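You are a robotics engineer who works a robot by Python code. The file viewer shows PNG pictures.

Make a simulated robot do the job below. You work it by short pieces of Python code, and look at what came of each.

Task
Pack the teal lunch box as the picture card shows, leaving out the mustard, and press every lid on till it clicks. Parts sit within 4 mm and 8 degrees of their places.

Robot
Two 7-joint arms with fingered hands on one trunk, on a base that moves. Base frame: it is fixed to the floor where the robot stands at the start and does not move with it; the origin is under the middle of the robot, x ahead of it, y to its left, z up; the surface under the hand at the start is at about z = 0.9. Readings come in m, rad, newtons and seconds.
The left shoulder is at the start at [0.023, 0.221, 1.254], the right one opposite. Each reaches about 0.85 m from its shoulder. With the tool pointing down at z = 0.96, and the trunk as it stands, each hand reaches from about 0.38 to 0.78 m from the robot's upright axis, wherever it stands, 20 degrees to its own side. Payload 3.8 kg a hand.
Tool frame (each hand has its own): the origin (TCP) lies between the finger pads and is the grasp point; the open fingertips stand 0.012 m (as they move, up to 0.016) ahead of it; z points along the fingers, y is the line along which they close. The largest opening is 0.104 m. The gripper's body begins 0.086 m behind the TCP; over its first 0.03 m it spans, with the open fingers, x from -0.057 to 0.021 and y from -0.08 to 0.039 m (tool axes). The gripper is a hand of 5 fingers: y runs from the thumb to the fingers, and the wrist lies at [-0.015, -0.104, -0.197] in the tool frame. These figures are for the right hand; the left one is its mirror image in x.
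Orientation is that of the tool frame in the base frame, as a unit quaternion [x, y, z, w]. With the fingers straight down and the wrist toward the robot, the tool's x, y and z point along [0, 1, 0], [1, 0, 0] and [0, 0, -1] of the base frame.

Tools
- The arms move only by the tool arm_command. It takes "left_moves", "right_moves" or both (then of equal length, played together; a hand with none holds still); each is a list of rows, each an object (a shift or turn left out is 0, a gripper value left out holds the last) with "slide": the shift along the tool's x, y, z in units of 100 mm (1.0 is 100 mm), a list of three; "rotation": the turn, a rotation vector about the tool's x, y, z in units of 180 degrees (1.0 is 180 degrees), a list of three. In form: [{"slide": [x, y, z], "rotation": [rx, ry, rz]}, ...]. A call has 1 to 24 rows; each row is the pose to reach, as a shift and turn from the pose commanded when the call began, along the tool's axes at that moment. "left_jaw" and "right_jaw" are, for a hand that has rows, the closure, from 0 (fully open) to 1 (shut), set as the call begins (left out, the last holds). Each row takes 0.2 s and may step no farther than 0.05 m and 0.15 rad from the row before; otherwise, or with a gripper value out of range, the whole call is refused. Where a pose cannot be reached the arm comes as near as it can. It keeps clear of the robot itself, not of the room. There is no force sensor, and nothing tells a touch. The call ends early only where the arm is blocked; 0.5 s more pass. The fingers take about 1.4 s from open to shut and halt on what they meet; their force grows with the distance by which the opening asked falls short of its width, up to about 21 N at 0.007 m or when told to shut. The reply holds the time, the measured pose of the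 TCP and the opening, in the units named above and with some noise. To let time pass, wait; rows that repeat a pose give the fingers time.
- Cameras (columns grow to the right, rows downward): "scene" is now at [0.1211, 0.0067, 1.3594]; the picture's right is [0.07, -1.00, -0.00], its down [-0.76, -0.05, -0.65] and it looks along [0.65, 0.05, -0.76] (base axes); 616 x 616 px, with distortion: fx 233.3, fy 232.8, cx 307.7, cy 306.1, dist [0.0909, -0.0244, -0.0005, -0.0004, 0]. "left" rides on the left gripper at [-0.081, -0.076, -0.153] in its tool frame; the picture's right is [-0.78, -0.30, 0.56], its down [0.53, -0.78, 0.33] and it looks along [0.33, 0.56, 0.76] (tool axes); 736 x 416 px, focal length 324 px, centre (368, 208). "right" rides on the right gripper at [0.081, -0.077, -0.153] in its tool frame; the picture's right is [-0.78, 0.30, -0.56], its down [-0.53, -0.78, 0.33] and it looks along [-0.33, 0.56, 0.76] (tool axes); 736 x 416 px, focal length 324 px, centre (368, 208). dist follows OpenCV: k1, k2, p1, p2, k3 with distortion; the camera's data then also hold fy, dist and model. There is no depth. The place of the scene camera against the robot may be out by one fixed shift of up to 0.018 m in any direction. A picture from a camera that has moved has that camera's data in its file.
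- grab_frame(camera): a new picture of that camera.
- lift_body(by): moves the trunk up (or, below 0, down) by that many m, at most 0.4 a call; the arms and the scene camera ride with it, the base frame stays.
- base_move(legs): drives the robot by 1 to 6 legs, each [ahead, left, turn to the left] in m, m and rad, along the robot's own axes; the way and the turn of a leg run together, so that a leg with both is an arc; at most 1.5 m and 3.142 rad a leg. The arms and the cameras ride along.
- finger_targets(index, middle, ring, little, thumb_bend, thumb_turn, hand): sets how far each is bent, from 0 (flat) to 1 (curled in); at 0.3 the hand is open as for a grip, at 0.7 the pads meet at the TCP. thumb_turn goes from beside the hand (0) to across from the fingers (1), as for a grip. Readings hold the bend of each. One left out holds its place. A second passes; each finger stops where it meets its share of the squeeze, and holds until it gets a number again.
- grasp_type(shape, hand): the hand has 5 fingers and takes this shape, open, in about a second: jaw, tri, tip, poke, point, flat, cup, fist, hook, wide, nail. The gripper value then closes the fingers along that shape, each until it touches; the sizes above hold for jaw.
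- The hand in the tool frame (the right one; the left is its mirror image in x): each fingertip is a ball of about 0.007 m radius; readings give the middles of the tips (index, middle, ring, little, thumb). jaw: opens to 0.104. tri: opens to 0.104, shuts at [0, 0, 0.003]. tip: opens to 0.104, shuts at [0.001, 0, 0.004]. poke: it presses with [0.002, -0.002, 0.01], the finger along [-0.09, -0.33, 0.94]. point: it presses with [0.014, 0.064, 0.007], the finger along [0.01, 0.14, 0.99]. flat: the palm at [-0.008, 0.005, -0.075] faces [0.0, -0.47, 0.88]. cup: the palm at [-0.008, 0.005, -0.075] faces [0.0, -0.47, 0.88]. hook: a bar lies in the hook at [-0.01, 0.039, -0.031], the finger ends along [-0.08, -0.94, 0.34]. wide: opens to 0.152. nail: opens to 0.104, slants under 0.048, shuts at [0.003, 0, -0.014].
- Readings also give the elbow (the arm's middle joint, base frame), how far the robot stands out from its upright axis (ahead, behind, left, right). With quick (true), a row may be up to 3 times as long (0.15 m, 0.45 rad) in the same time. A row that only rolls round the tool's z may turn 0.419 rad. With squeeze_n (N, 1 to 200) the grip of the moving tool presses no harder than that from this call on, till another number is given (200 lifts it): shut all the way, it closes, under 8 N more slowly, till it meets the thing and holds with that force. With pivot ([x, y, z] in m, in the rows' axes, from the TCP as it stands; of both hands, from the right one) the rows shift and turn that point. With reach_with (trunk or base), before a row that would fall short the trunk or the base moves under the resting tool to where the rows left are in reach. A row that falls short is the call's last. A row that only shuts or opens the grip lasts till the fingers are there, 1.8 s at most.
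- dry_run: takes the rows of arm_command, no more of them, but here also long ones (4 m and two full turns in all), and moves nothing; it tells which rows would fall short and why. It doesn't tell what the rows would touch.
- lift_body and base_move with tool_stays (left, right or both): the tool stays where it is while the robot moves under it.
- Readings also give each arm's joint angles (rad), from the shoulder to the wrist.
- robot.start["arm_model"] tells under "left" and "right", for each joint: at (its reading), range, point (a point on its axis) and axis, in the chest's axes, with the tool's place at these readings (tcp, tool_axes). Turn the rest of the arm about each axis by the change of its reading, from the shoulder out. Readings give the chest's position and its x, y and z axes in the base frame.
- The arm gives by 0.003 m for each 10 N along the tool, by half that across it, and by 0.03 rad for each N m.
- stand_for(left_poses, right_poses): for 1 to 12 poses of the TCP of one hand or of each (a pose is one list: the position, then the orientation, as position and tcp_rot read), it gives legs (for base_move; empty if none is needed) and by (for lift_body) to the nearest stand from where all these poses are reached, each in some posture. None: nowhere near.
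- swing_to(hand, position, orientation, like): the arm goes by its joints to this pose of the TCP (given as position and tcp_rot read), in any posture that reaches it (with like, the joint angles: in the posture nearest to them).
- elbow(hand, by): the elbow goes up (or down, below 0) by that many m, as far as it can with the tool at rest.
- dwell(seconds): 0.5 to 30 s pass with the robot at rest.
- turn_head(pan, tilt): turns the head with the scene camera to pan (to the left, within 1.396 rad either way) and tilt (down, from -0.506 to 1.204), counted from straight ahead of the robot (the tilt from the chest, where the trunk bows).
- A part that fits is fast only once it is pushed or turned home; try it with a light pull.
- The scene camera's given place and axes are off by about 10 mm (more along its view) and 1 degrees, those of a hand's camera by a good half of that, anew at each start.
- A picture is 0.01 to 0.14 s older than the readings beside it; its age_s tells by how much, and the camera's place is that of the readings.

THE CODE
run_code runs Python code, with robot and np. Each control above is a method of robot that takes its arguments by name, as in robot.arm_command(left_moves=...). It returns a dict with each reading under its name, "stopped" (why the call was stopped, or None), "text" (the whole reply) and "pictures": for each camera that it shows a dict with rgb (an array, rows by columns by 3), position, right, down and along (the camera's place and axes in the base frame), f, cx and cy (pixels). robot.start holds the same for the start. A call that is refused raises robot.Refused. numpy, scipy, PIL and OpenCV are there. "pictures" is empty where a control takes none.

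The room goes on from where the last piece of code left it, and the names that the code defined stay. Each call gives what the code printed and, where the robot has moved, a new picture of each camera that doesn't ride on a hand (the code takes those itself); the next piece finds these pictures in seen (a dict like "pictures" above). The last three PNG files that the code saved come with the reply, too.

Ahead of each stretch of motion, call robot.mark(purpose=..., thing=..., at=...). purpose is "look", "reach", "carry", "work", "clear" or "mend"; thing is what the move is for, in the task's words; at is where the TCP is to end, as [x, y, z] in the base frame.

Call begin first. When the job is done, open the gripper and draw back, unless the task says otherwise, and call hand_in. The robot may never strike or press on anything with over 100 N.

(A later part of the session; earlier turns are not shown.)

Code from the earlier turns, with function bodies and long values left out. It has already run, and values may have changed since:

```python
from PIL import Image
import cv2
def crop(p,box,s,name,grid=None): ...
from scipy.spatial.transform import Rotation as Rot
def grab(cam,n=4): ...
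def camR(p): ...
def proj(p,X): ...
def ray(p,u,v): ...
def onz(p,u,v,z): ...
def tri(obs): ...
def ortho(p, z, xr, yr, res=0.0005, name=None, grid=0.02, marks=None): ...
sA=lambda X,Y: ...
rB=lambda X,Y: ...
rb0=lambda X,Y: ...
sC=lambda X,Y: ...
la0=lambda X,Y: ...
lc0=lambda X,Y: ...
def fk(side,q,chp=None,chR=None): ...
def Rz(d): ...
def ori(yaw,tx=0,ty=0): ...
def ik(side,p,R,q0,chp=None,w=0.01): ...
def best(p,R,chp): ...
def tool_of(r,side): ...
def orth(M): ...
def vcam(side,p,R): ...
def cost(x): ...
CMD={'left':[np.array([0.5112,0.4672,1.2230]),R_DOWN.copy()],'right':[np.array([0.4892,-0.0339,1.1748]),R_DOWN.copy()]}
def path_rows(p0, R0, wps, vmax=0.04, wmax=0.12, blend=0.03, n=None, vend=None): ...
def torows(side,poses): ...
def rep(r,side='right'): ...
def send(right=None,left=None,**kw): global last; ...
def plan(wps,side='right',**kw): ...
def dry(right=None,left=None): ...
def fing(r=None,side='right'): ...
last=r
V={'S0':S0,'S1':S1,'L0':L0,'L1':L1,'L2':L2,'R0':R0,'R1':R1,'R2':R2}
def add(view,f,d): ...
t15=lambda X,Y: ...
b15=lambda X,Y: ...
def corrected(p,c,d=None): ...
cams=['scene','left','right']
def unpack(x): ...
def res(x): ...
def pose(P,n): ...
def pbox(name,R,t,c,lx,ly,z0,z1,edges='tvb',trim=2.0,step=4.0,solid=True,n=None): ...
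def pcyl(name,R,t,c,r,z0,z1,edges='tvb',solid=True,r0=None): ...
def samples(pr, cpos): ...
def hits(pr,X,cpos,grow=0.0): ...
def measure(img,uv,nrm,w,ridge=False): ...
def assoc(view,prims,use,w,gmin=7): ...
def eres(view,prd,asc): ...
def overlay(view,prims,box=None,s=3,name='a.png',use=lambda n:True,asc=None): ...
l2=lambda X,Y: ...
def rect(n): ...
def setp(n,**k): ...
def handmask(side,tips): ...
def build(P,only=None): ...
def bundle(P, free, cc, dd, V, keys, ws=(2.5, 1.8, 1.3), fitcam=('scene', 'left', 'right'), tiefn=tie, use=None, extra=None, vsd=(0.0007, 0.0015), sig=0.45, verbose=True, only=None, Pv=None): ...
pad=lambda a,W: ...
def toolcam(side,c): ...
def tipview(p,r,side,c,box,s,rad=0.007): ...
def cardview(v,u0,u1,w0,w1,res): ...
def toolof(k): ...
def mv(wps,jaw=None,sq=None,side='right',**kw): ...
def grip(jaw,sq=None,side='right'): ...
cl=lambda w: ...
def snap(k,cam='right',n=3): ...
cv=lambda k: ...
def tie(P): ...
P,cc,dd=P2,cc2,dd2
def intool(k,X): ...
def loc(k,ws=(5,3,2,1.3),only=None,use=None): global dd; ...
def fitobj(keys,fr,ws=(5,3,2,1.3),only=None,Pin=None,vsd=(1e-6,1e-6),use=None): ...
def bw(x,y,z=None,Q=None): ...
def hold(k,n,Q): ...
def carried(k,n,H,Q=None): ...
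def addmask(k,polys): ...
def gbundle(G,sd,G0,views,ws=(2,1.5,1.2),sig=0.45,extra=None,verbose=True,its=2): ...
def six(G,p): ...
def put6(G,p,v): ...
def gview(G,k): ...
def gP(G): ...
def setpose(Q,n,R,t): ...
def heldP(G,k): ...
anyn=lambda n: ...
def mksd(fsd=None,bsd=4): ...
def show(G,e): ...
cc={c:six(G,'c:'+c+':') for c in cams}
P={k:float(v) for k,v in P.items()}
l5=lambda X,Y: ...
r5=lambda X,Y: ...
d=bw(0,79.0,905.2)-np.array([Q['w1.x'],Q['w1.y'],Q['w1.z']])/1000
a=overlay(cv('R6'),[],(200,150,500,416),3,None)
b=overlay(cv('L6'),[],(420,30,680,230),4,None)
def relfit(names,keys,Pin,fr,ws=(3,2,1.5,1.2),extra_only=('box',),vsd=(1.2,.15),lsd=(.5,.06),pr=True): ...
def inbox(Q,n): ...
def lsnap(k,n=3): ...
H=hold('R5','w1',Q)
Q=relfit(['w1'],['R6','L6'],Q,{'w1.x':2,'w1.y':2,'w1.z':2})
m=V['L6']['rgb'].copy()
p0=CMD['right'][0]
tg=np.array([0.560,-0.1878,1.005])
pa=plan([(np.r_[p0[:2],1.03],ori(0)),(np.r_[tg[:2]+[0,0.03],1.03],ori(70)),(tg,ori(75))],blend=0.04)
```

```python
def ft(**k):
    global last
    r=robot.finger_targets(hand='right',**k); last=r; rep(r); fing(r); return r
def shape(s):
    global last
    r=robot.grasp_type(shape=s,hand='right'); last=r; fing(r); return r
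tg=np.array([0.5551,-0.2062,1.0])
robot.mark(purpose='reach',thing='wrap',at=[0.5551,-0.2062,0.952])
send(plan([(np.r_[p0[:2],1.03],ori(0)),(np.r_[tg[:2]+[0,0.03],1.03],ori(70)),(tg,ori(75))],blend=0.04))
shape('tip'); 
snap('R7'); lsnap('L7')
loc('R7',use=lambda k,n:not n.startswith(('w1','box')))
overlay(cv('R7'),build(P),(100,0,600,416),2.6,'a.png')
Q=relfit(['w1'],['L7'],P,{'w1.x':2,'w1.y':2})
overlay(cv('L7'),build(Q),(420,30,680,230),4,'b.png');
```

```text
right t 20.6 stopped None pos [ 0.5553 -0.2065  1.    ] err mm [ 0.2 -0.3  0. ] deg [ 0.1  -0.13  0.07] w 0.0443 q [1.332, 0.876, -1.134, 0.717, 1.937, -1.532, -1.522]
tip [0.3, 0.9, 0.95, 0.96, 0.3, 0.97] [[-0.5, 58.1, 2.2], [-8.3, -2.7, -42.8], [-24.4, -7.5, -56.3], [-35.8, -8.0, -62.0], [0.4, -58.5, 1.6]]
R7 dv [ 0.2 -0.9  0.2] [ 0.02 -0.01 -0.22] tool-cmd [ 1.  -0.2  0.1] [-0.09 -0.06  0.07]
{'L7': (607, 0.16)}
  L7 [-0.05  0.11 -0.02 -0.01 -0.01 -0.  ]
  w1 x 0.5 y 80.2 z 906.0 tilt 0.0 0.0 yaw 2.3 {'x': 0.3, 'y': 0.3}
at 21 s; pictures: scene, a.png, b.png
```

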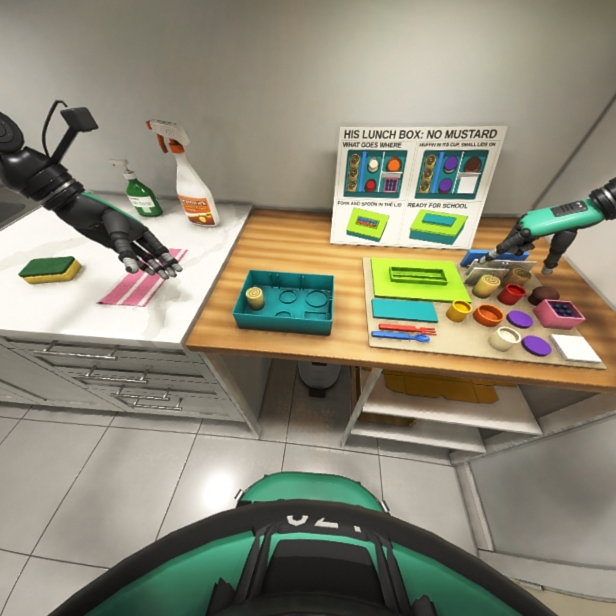

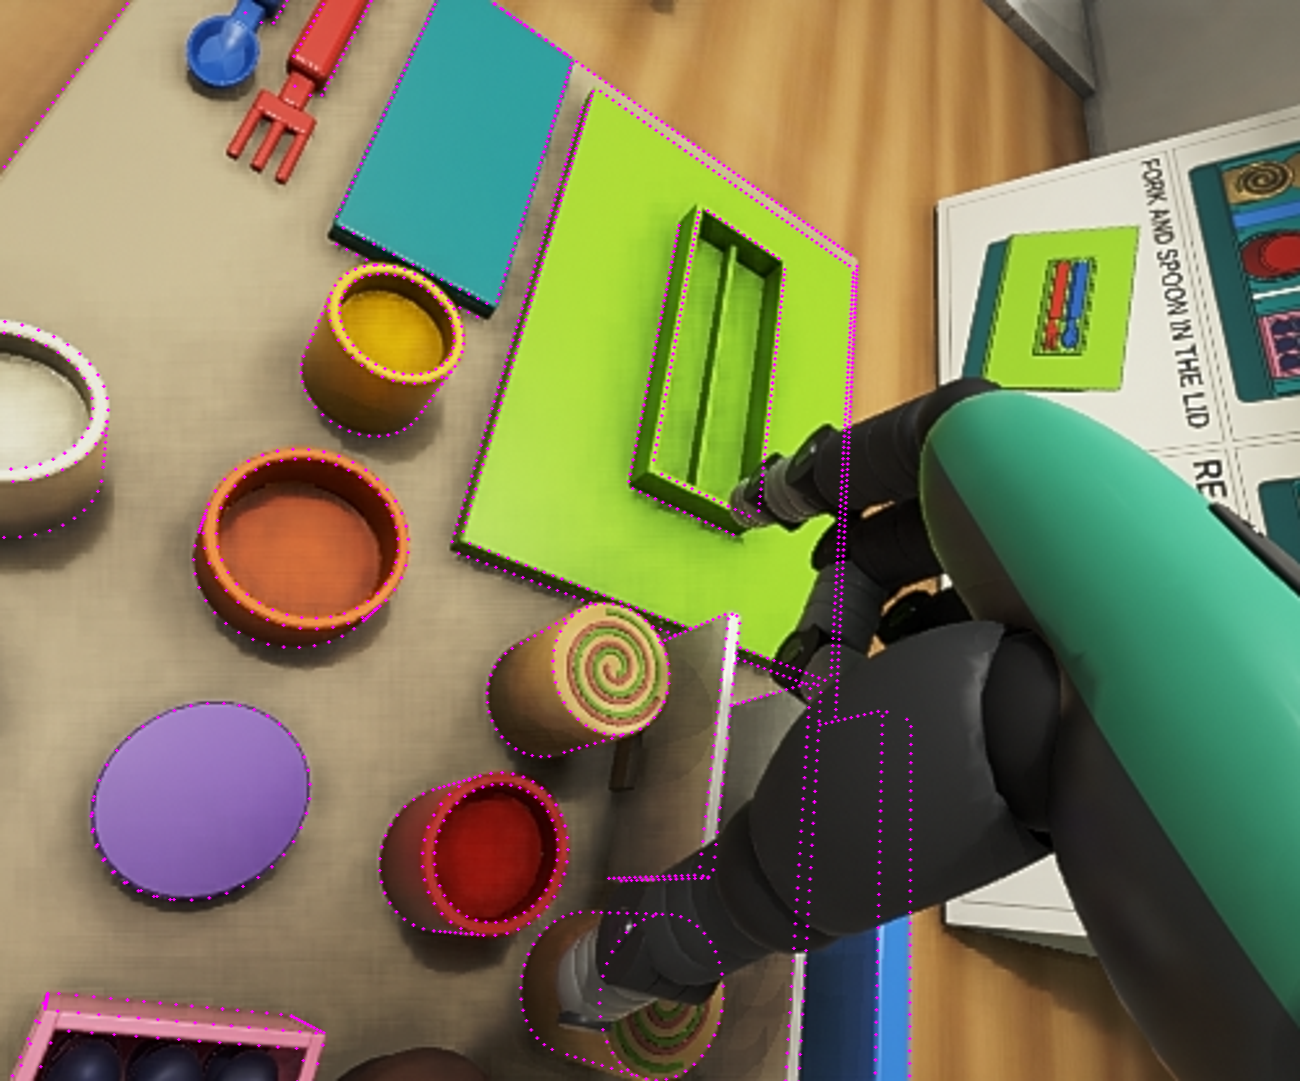

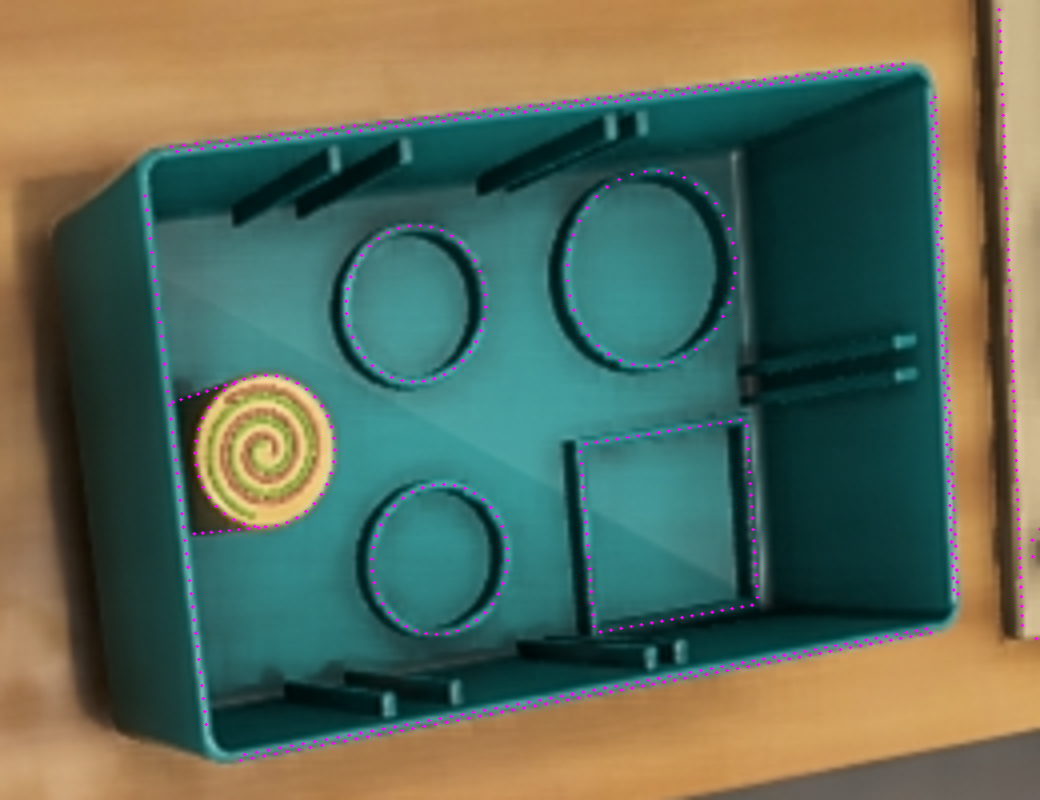

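```python
for n in ('x','y'): P['w1.'+n]=Q['w1.'+n]
ft(index=0.38,thumb_bend=0.64)
snap('R8'); print(intool('R7',[P['w2.x'],P['w2.y'],P['zm']+P['wrap.h']]))
overlay(cv('R8'),[],(280,140,520,380),4,'a.png');
```

```text
right t 22.8 stopped None pos [ 0.5556 -0.2066  0.9996] err mm [ 0.5 -0.4 -0.4] deg [-0.11  0.01 -0.06] w 0.063 q [1.332, 0.876, -1.136, 0.717, 1.936, -1.531, -1.52]
fingers [0.32, 0.93, 0.95, 0.96, 0.42, 0.98] [[6.1, 55.6, 3.8], [-9.5, -4.2, -47.7], [-24.4, -7.5, -56.3], [-35.8, -8.0, -62.0], [4.9, -22.7, 4.8]]
[ 1.0884 19.125  47.1352]
at 23 s; pictures: scene, a.png
```

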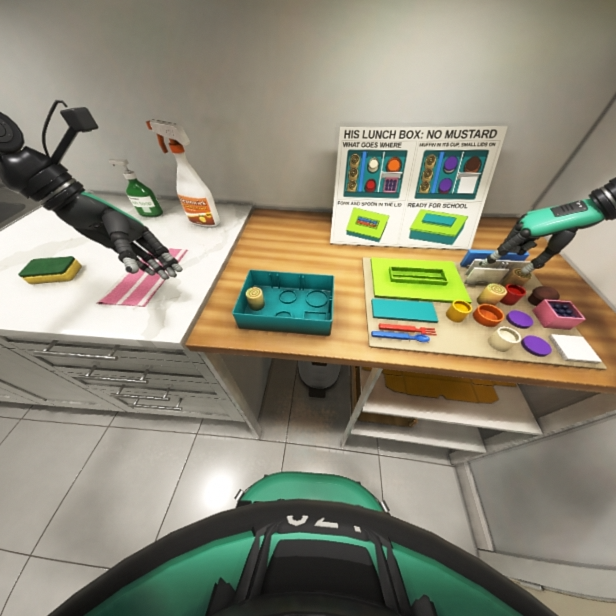

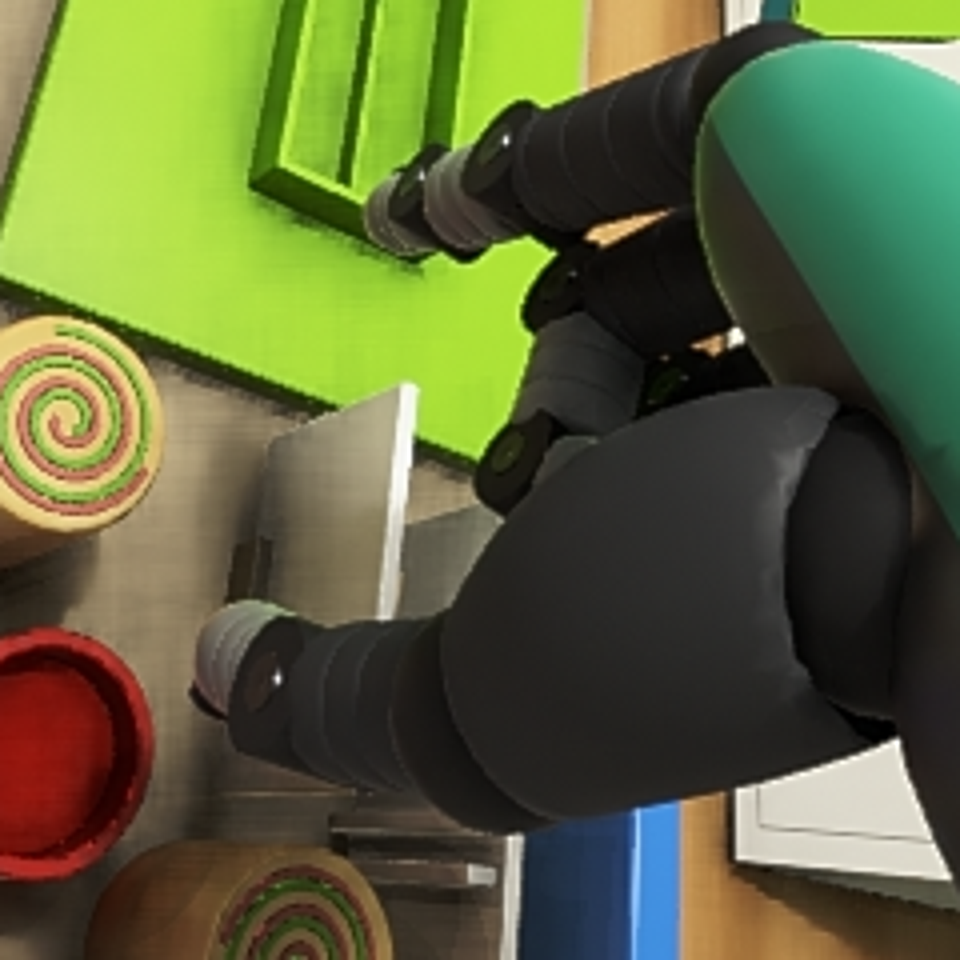

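```python
snap('S8','scene'); lsnap('L8')
loc('R8',use=lambda k,n:not n.startswith(('w1','box','w2')))
X_=onz(cv('R8'),280+66/4-.5,140+424/4-.5,0.953)*1000; print(X_)
P['w2.x'],P['w2.y']=X_[:2]
Q=fitobj(['R8'],{'w2.x':3,'w2.y':3}); P['w2.x'],P['w2.y']=Q['w2.x'],Q['w2.y']
overlay(cv('R8'),build(P),(60,0,560,416),2.6,'a.png')
dd['S8']=dd['S1']; overlay(cv('S8'),build(P),(355,240,616,380),5.2,'b.png');
fing()
```

```text
R8 dv [ 0.1 -1.   0.2] [ 0.02 -0.   -0.22] tool-cmd [ 1.  -0.3 -0. ] [-0.08 -0.07  0.06]
[ 529.4126 -188.2422  953.    ]
{'R8': (70, 0.2)}
w2.x 528.97(0.2); w2.y -186.54(0.2)
fingers [0.32, 0.93, 0.95, 0.96, 0.42, 0.98] [[6.1, 55.6, 3.8], [-9.5, -4.2, -47.7], [-24.4, -7.5, -56.3], [-35.8, -8.0, -62.0], [4.9, -22.7, 4.8]]
at 23 s; pictures: a.png, b.png
```

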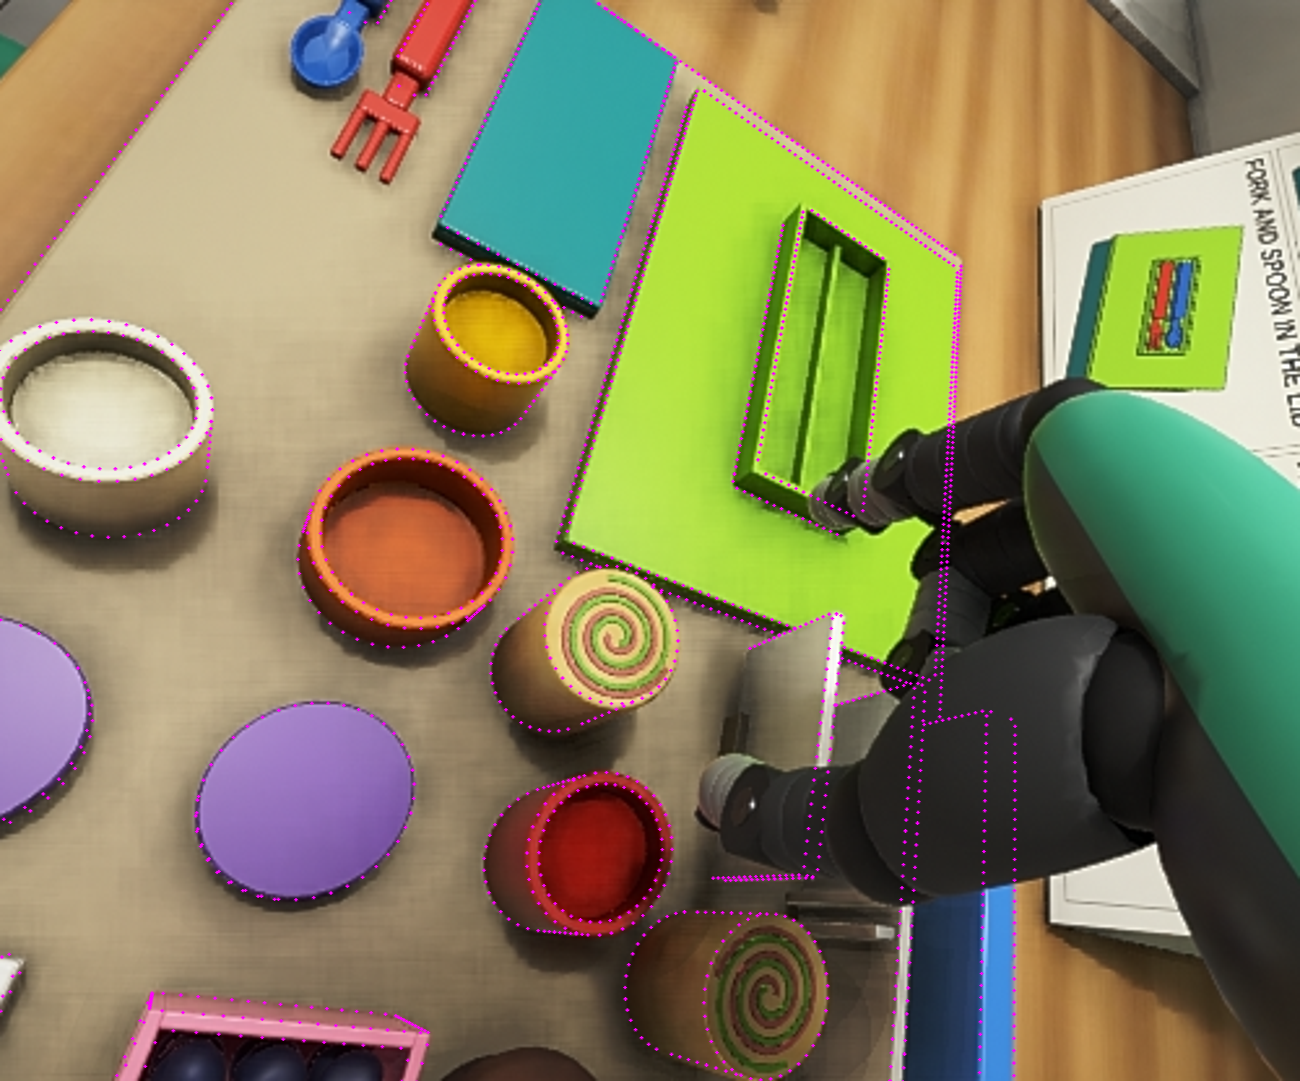

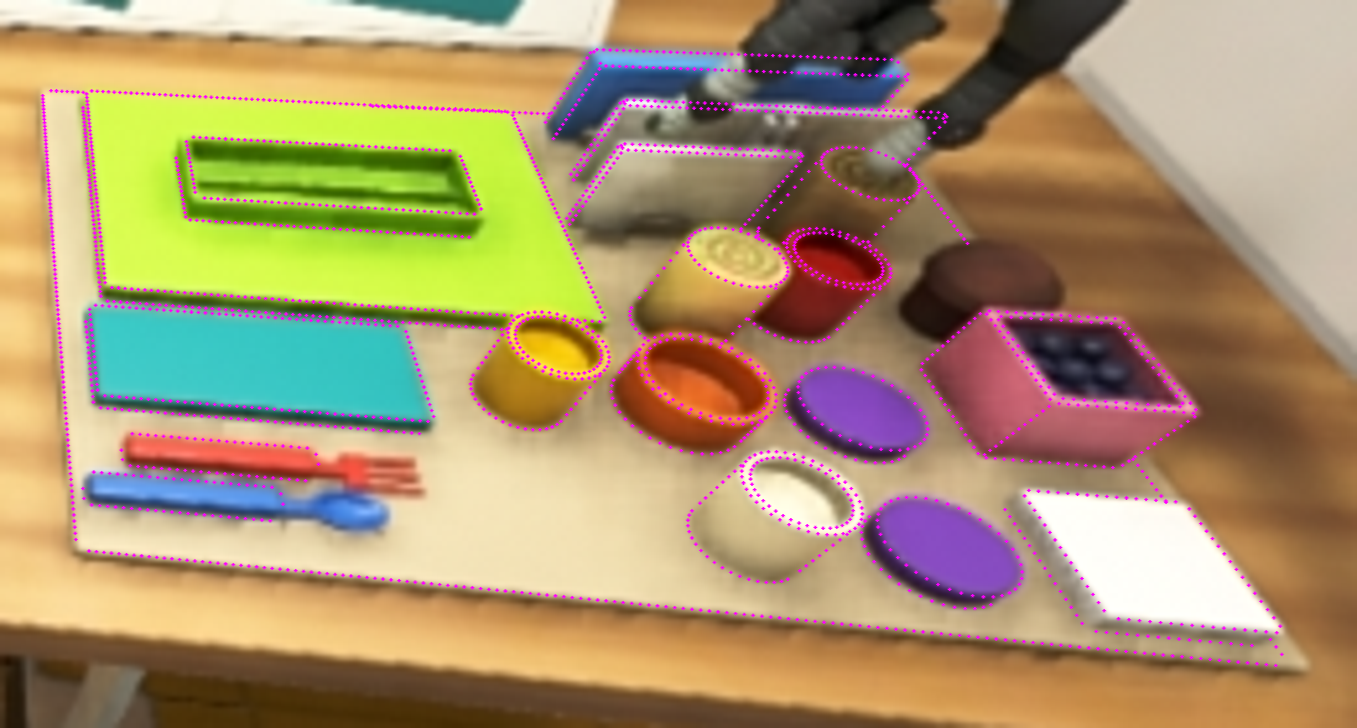

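```python
p=grab('right',2); d_=np.abs(p['rgb'].astype(int)-V['R8']['rgb']).sum(2); print((d_>60).sum())
print(last['text'])
Image.fromarray(np.hstack([tipview(p,last,'right',cc['right'],(300,150,480,340),4),tipview(V['R7'],V['R7']['r'],'right',cc['right'],(300,150,480,340),4)])).save('a.png')
```

```text
0
time: 22.8
left_position: [0.4385, 0.5114, 1.0593]
left_tcp_rot: [0.545, 0.719, -0.429, -0.04]
left_grip_width: 0.1035
left_shape: jaw
left_bend: [0.3, 0.3, 0.3, 0.3, 0.3, 0.97]
left_fingertips: [[-0.0064, 0.0582, 0.003], [0.0113, 0.0587, 0.0038], [0.0284, 0.0599, -0.0005], [0.0431, 0.0567, -0.019], [0.0004, -0.0587, 0.0008]]
left_joint angles: [0.761, 1.065, -0.443, 1.585, 1.614, -1.726, 0.757]
left_elbow: [0.1442, 0.6789, 1.1551]
right_position: [0.5556, -0.2066, 0.9996]
right_tcp_rot: [0.131, 0.991, -0.001, 0.0]
right_grip_width: 0.063
right_shape: fingers
right_bend: [0.32, 0.93, 0.95, 0.96, 0.42, 0.98]
right_fingertips: [[0.0061, 0.0556, 0.0038], [-0.0095, -0.0042, -0.0477], [-0.0244, -0.0075, -0.0563], [-0.0358, -0.008, -0.062], [0.0049, -0.0227, 0.0048]]
right_joint angles: [1.332, 0.876, -1.136, 0.717, 1.936, -1.531, -1.52]
right_elbow: [0.2291, -0.2188, 1.2051]
trunk travel left (down, up): [-0.326, 0.13]
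robot x, y, heading: [-0.0034, 0.2078, 0.003]
stands out: [0.621, 0.316, 0.541, 0.579]
chest position: [-0.0166, 0.2081, 1.2549]
chest axes: [[0.9989, 0.0012, -0.0469], [-0.0012, 1.0, 0.0], [0.0469, 0.0001, 0.9989]]
head pan, tilt: [0.066, 0.815]
at 23 s; pictures: a.png
```

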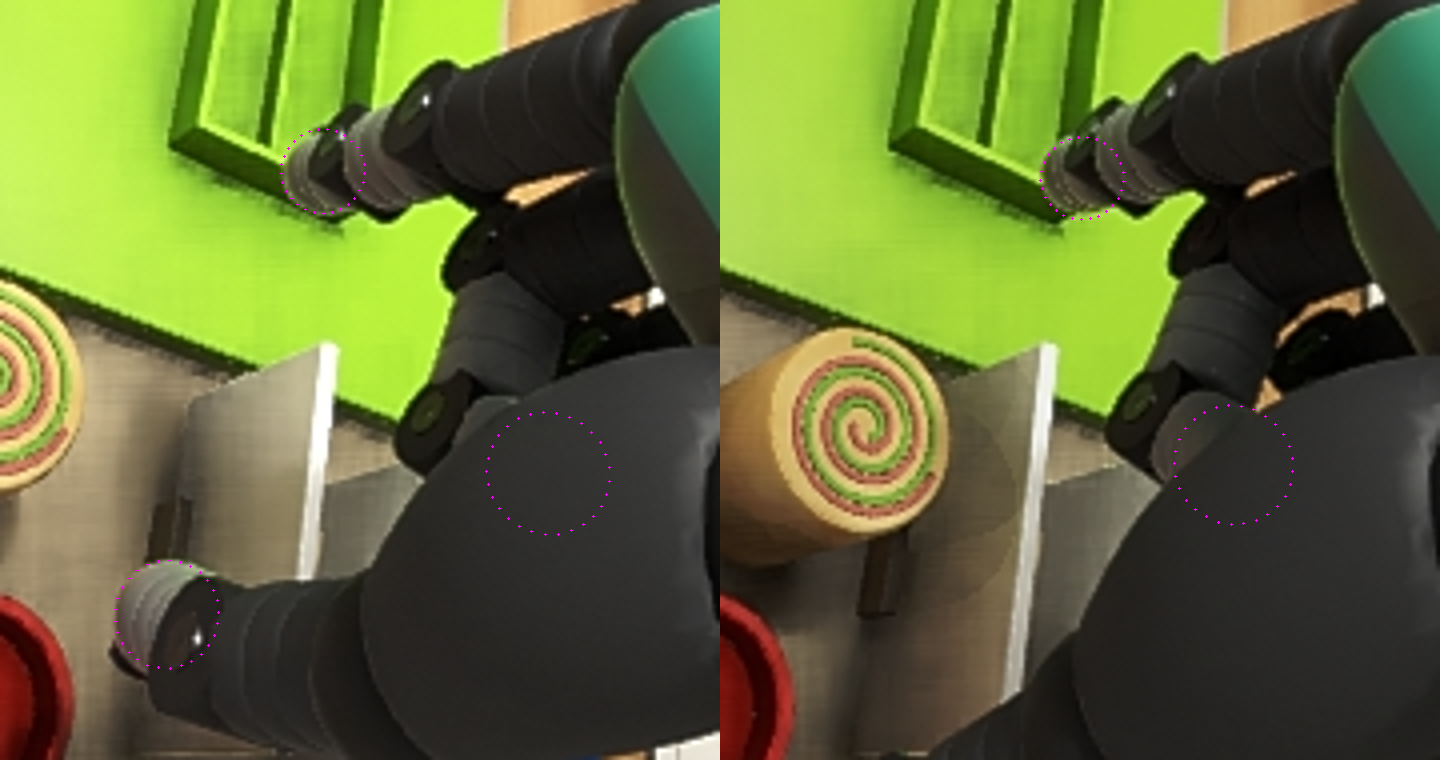

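```python
def onx(u,v,x):
    tc=toolcam('right',cc['right']); d=ray(tc,u,v); return ((tc['position']+d*(x/1000-tc['position'][0])/d[0])*1000).round(1)
print('check R5',onx(*r5(667,205),14.2),onx(*r5(599,598),5.7))
print('iDIP',onx(300+338/4-.5,150+148/4-.5,12),'iPIP',onx(300+420/4-.5,150+105/4-.5,14.5),'tIP',onx(300+183/4-.5,150+640/4-.5,9.8),'mDIP',onx(300+428/4-.5,150+415/4-.5,-3.5),'mPIP',onx(300+478/4-.5,150+245/4-.5,-2.5))
def tcp_for(X,R,off):  # put the tool point off (mm) at world X (mm)
    return (np.array(X,float)-R@np.array(off,float))/1000
tg=tcp_for([P['w2.x'],P['w2.y'],0],ori(43),[5.5,22,0]); tg[2]=0.985
robot.mark(purpose='reach',thing='wrap',at=[*tg[:2].tolist(),0.953])
mv([(tg,ori(43))]); fing()
snap('R9'); loc('R9',use=lambda k,n:not n.startswith(('w1','box','w2')))
Q=fitobj(['R9'],{'w2.x':3,'w2.y':3}); print(intool('R9',[Q['w2.x'],Q['w2.y'],P['zm']+P['wrap.h']]))
overlay(cv('R9'),build(P),(200,100,560,416),3,'a.png');
```

```text
check R5 [14.2 31.9 -7.1] [  5.7 -33.8 -12.9]
iDIP [ 12.   49.3 -10.4] iPIP [ 14.5  43.1 -34.9] tIP [  9.8 -30.1 -11.7] mDIP [ -3.5   4.7 -30.1] mPIP [ -2.5  31.  -32.5]
right t 24.5 stopped None pos [ 0.5181 -0.2078  0.9848] err mm [ 1.5 -2.2 -0.2] deg [ 0.05  0.11 -0.03] w 0.0552 q [1.134, 1.29, -1.169, 1.386, 1.922, -1.004, -0.829]
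fingers [0.32, 0.93, 0.95, 0.96, 0.51, 0.98] [[6.1, 55.6, 3.8], [-9.5, -4.2, -47.7], [-24.4, -7.5, -56.3], [-35.8, -8.0, -62.0], [6.4, -15.1, 3.0]]
R9 dv [-0.8  0.8 -0.5] [ 0.11 -0.01 -0.19] tool-cmd [ 1.6 -0.1 -0.8] [0.17 0.04 0.1 ]
{'R9': (60, 0.17)}
w2.x 530.34(0.2); w2.y -188.59(0.2)
[ 4.1043 20.4491 31.3443]
at 24 s; pictures: scene, a.png
```

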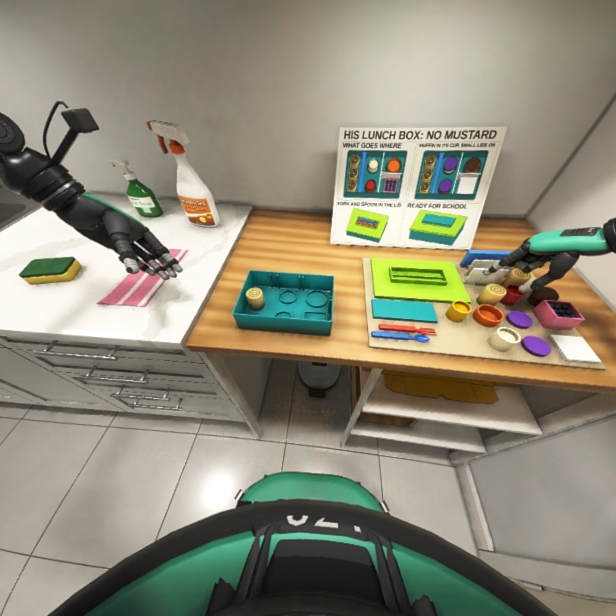

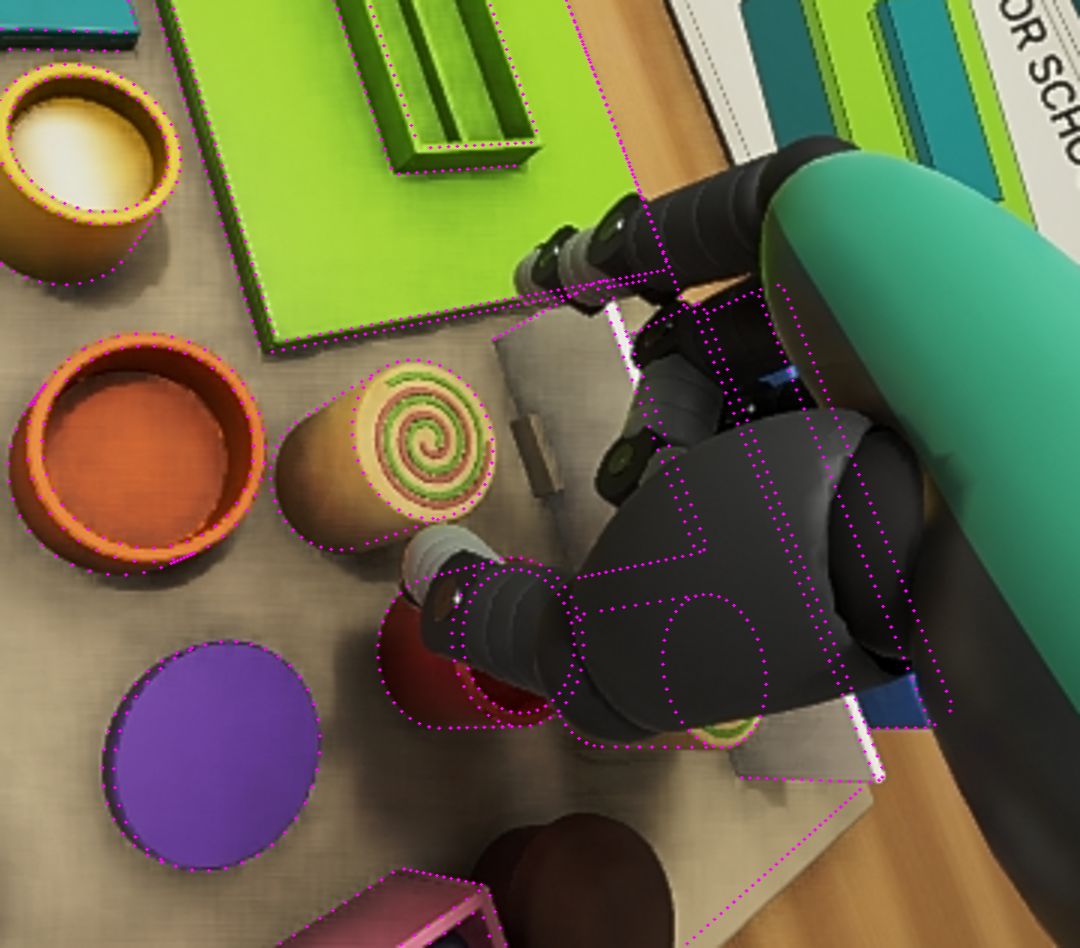

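```python
P['w2.x'],P['w2.y']=Q['w2.x'],Q['w2.y']
ft(index=0.38,thumb_bend=0.50)
```

```text
right t 25.4 stopped None pos [ 0.518  -0.2077  0.9847] err mm [ 1.4 -2.1 -0.3] deg [ 0.21 -0.09  0.23] w 0.0724 q [1.134, 1.29, -1.169, 1.386, 1.922, -1.004, -0.831]
fingers [0.33, 0.93, 0.95, 0.96, 0.49, 0.99] [[5.8, 53.6, 4.2], [-9.5, -4.2, -47.7], [-24.4, -7.5, -56.3], [-35.8, -8.0, -62.0], [3.8, -33.9, 3.2]]
at 25 s; pictures: scene
```

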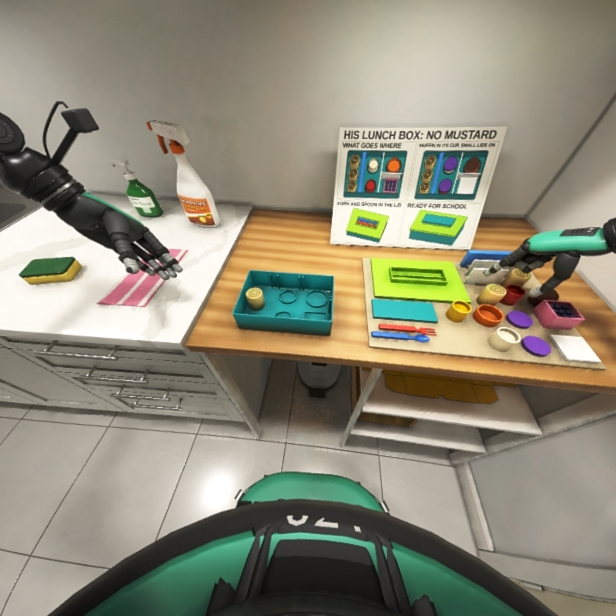

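```python
tg=CMD['right'][0]+ori(43)@np.array([-0.0012,0,0]); tg[2]=0.953
mv([(tg,ori(43))],vmax=0.02,sq=16); fing()
snap('R10'); loc('R10',use=lambda k,n:not n.startswith(('w1','box','w2')))
Q=fitobj(['R10'],{'w2.x':3,'w2.y':3}); print(intool('R10',[Q['w2.x'],Q['w2.y'],P['zm']+P['wrap.h']]))
overlay(cv('R10'),build(P),(260,140,500,380),3.5,'a.png');
```

```text
right t 26.9 stopped None pos [ 0.5194 -0.2079  0.954 ] err mm [ 1.9 -1.5  1. ] deg [0.26 0.01 0.23] w 0.073 q [1.079, 1.262, -1.176, 1.347, 1.936, -0.951, -0.88]
fingers [0.33, 0.93, 0.95, 0.96, 0.49, 0.99] [[5.9, 53.1, 4.1], [-9.5, -4.2, -47.7], [-24.4, -7.5, -56.3], [-35.8, -8.0, -62.0], [3.8, -33.9, 3.2]]
R10 dv [ 0.2 -0.4 -0.3] [ 0.02  0.03 -0.21] tool-cmd [1.8 0.3 0.2] [0.23 0.15 0.12]
{'R10': (67, 0.32)}
w2.x 529.20(0.2); w2.y -187.14(0.2)
[ 7.015  20.2627  0.3696]
at 27 s; pictures: scene, a.png
```

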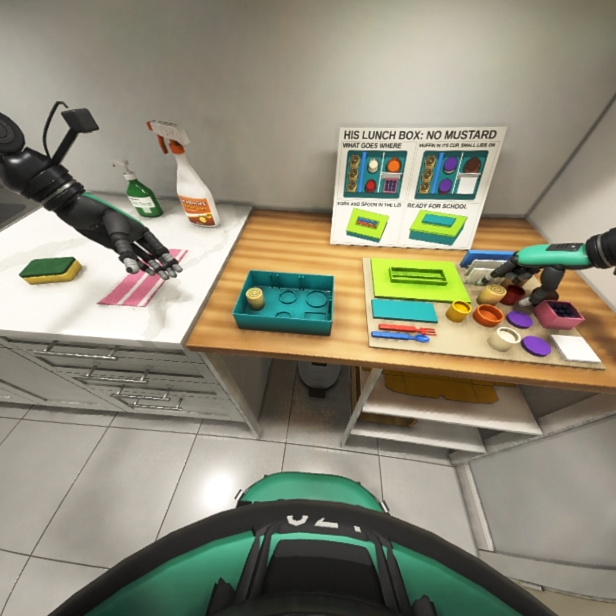

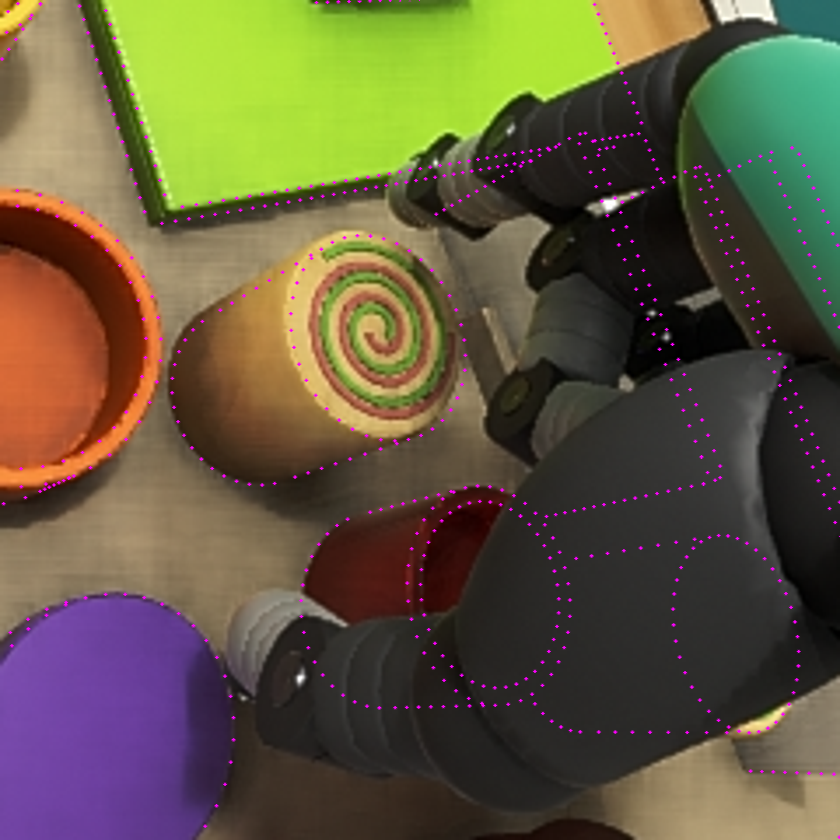

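```python
ft(index=0.43,thumb_bend=0.80)
snap('R11'); overlay(cv('R11'),[],(260,140,500,380),3.5,'a.png');
```

```text
right t 28.2 stopped None pos [ 0.5195 -0.2079  0.954 ] err mm [ 2.  -1.5  1. ] deg [0.26 0.01 0.23] w 0.0325 q [1.079, 1.262, -1.176, 1.347, 1.936, -0.951, -0.88]
fingers [0.29, 0.93, 0.95, 0.96, 0.84, 0.98] [[6.0, 58.5, 3.1], [-9.5, -4.2, -47.7], [-24.4, -7.5, -56.3], [-35.8, -8.0, -62.0], [7.9, 12.0, -5.4]]
at 28 s; pictures: scene, a.png
```

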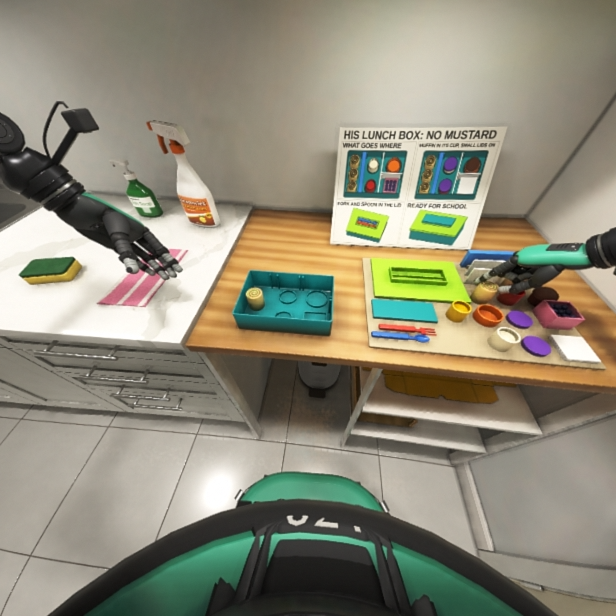

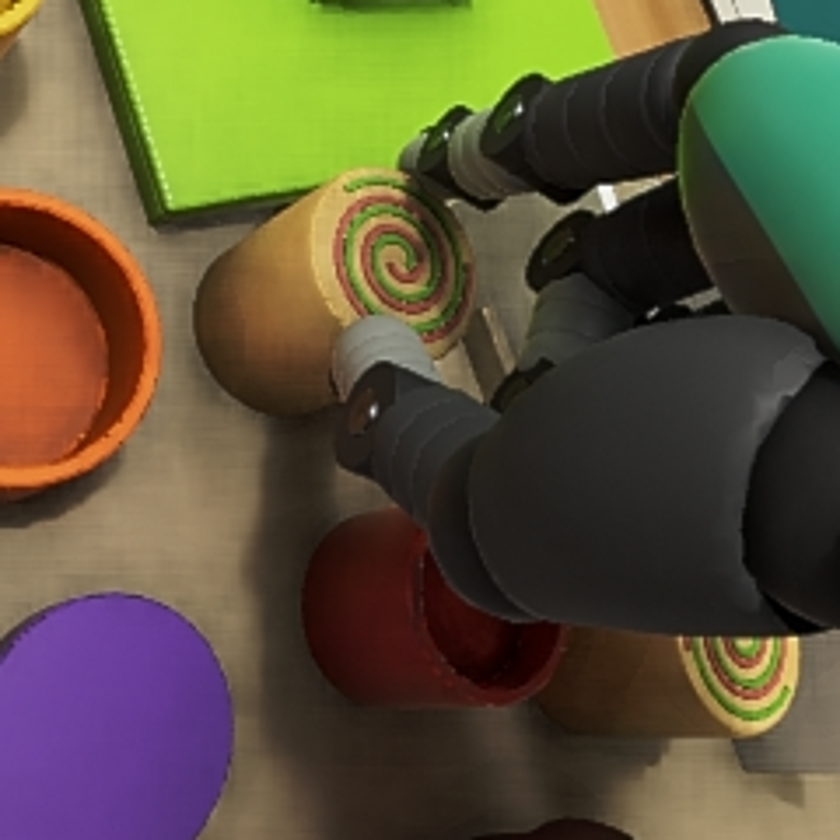

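```python
dd['R11']=dd['R10'].copy(); loc('R11',use=lambda k,n:not n.startswith(('w1','box','w2')))
X_=onz(cv('R11'),260+395/3.5-.5,140+262/3.5-.5,0.953)*1000; P['w2.x'],P['w2.y']=X_[:2]
Q=fitobj(['R11'],{'w2.x':3,'w2.y':3}); P['w2.x'],P['w2.y']=Q['w2.x'],Q['w2.y']
o=intool('R11',[Q['w2.x'],Q['w2.y'],P['zm']+P['wrap.h']]); print(o)
tg=CMD['right'][0]+ori(43)@np.array([o[0]-0.3,o[1],0])/1000; tg[2]=0.9515
robot.mark(purpose='mend',thing='wrap',at=tg.tolist())
p0=CMD['right'][0]; fr=[0.02,0.08,0.2,0.35,0.52,0.7,0.86,0.96,1]
send([(p0+(tg-p0)*f,ori(43)) for f in fr],right_jaw=0.0,squeeze_n=16); fing()
snap('R12'); loc('R12',use=lambda k,n:not n.startswith(('w1','box','w2')))
Q=fitobj(['R12'],{'w2.x':3,'w2.y':3}); print(intool('R12',[Q['w2.x'],Q['w2.y'],P['zm']+P['wrap.h']]))
overlay(cv('R12'),build(Q),(260,140,500,416),3,'a.png');
```

```text
R11 dv [ 0.2 -0.4 -0.5] [ 0.04  0.06 -0.21] tool-cmd [1.9 0.3 0. ] [0.22 0.12 0.12]
{'R11': (45, 0.27)}
w2.x 539.63(0.2); w2.y -176.34(0.2)
[ 7.908  35.1889  0.1885]
right t 30.6 stopped None pos [ 0.5401 -0.1786  0.9525] err mm [ 2.1 -1.7  1. ] deg [ 0.21 -0.09  0.23] w 0.097 q [1.103, 1.183, -1.18, 1.335, 1.864, -0.944, -0.801]
tip [0.31, 0.93, 0.95, 0.96, 0.3, 0.97] [[0.6, 58.2, 2.1], [-9.5, -4.2, -47.7], [-24.4, -7.5, -56.3], [-35.8, -8.0, -62.0], [-0.4, -59.1, 1.7]]
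R12 dv [-0.2  0.  -1. ] [-0.   -0.04 -0.12] tool-cmd [1.6 0.8 0.1] [0.24 0.13 0.15]
{'R12': (43, 0.52)}
w2.x 540.83(0.3); w2.y -175.92(0.2)
[-0.7534  0.9985 -1.3087]
at 31 s; pictures: scene, a.png
```

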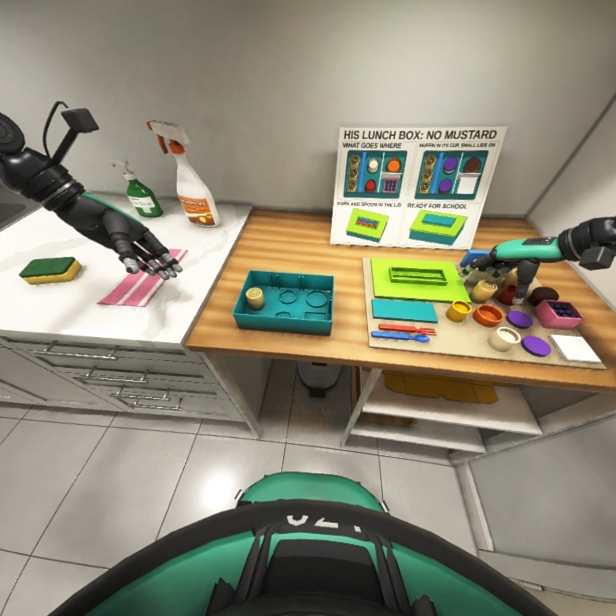

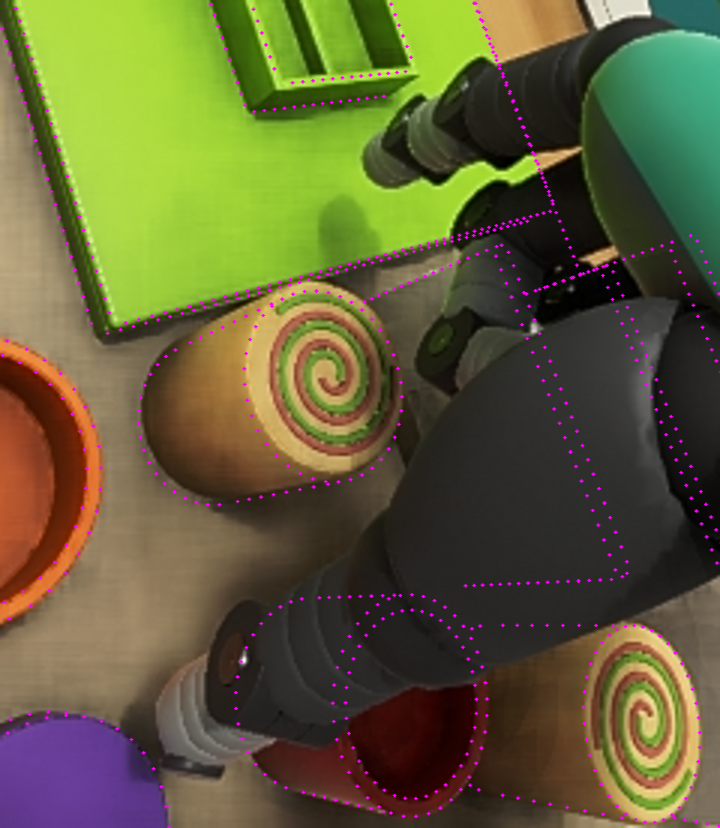

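```python
robot.mark(purpose='reach',thing='wrap',at=CMD['right'][0].tolist())
grip(1.0,10)
snap('R13'); dd['R13']=dd['R12'].copy(); loc('R13',use=lambda k,n:not n.startswith(('w1','box','w2')))
Q['w2.rx']=Q['w2.ry']=0.
Q=fitobj(['R13'],{'w2.x':3,'w2.y':3,'w2.rx':3,'w2.ry':3},Pin=Q); H=hold('R13','w2',Q); print(H[1]*1000)
overlay(cv('R13'),build(Q),(280,170,460,350),4.5,'a.png');
```

```text
right t 33.7 stopped None pos [ 0.54   -0.1786  0.9524] err mm [ 2.  -1.7  0.9] deg [ 0.21 -0.09  0.23] w 0.0318 q [1.103, 1.183, -1.18, 1.335, 1.864, -0.944, -0.801]
tip [0.59, 0.94, 0.97, 0.97, 0.55, 1.0] [[-0.8, 18.8, 3.5], [-9.0, -4.5, -49.1], [-24.9, -7.3, -58.1], [-37.8, -8.3, -63.9], [0.2, -28.7, 3.0]]
R13 dv [-0.2  0.1 -0.9] [-0.   -0.04 -0.12] tool-cmd [1.5 0.8 0.1] [0.23 0.14 0.15]
{'R13': (33, 0.51)}
w2.x 539.14(0.7); w2.y -177.24(0.5); w2.rx -1.49(0.7); w2.ry 2.53(0.9)
[-0.7993 -1.0937 44.403 ]
at 34 s; pictures: scene, a.png
```

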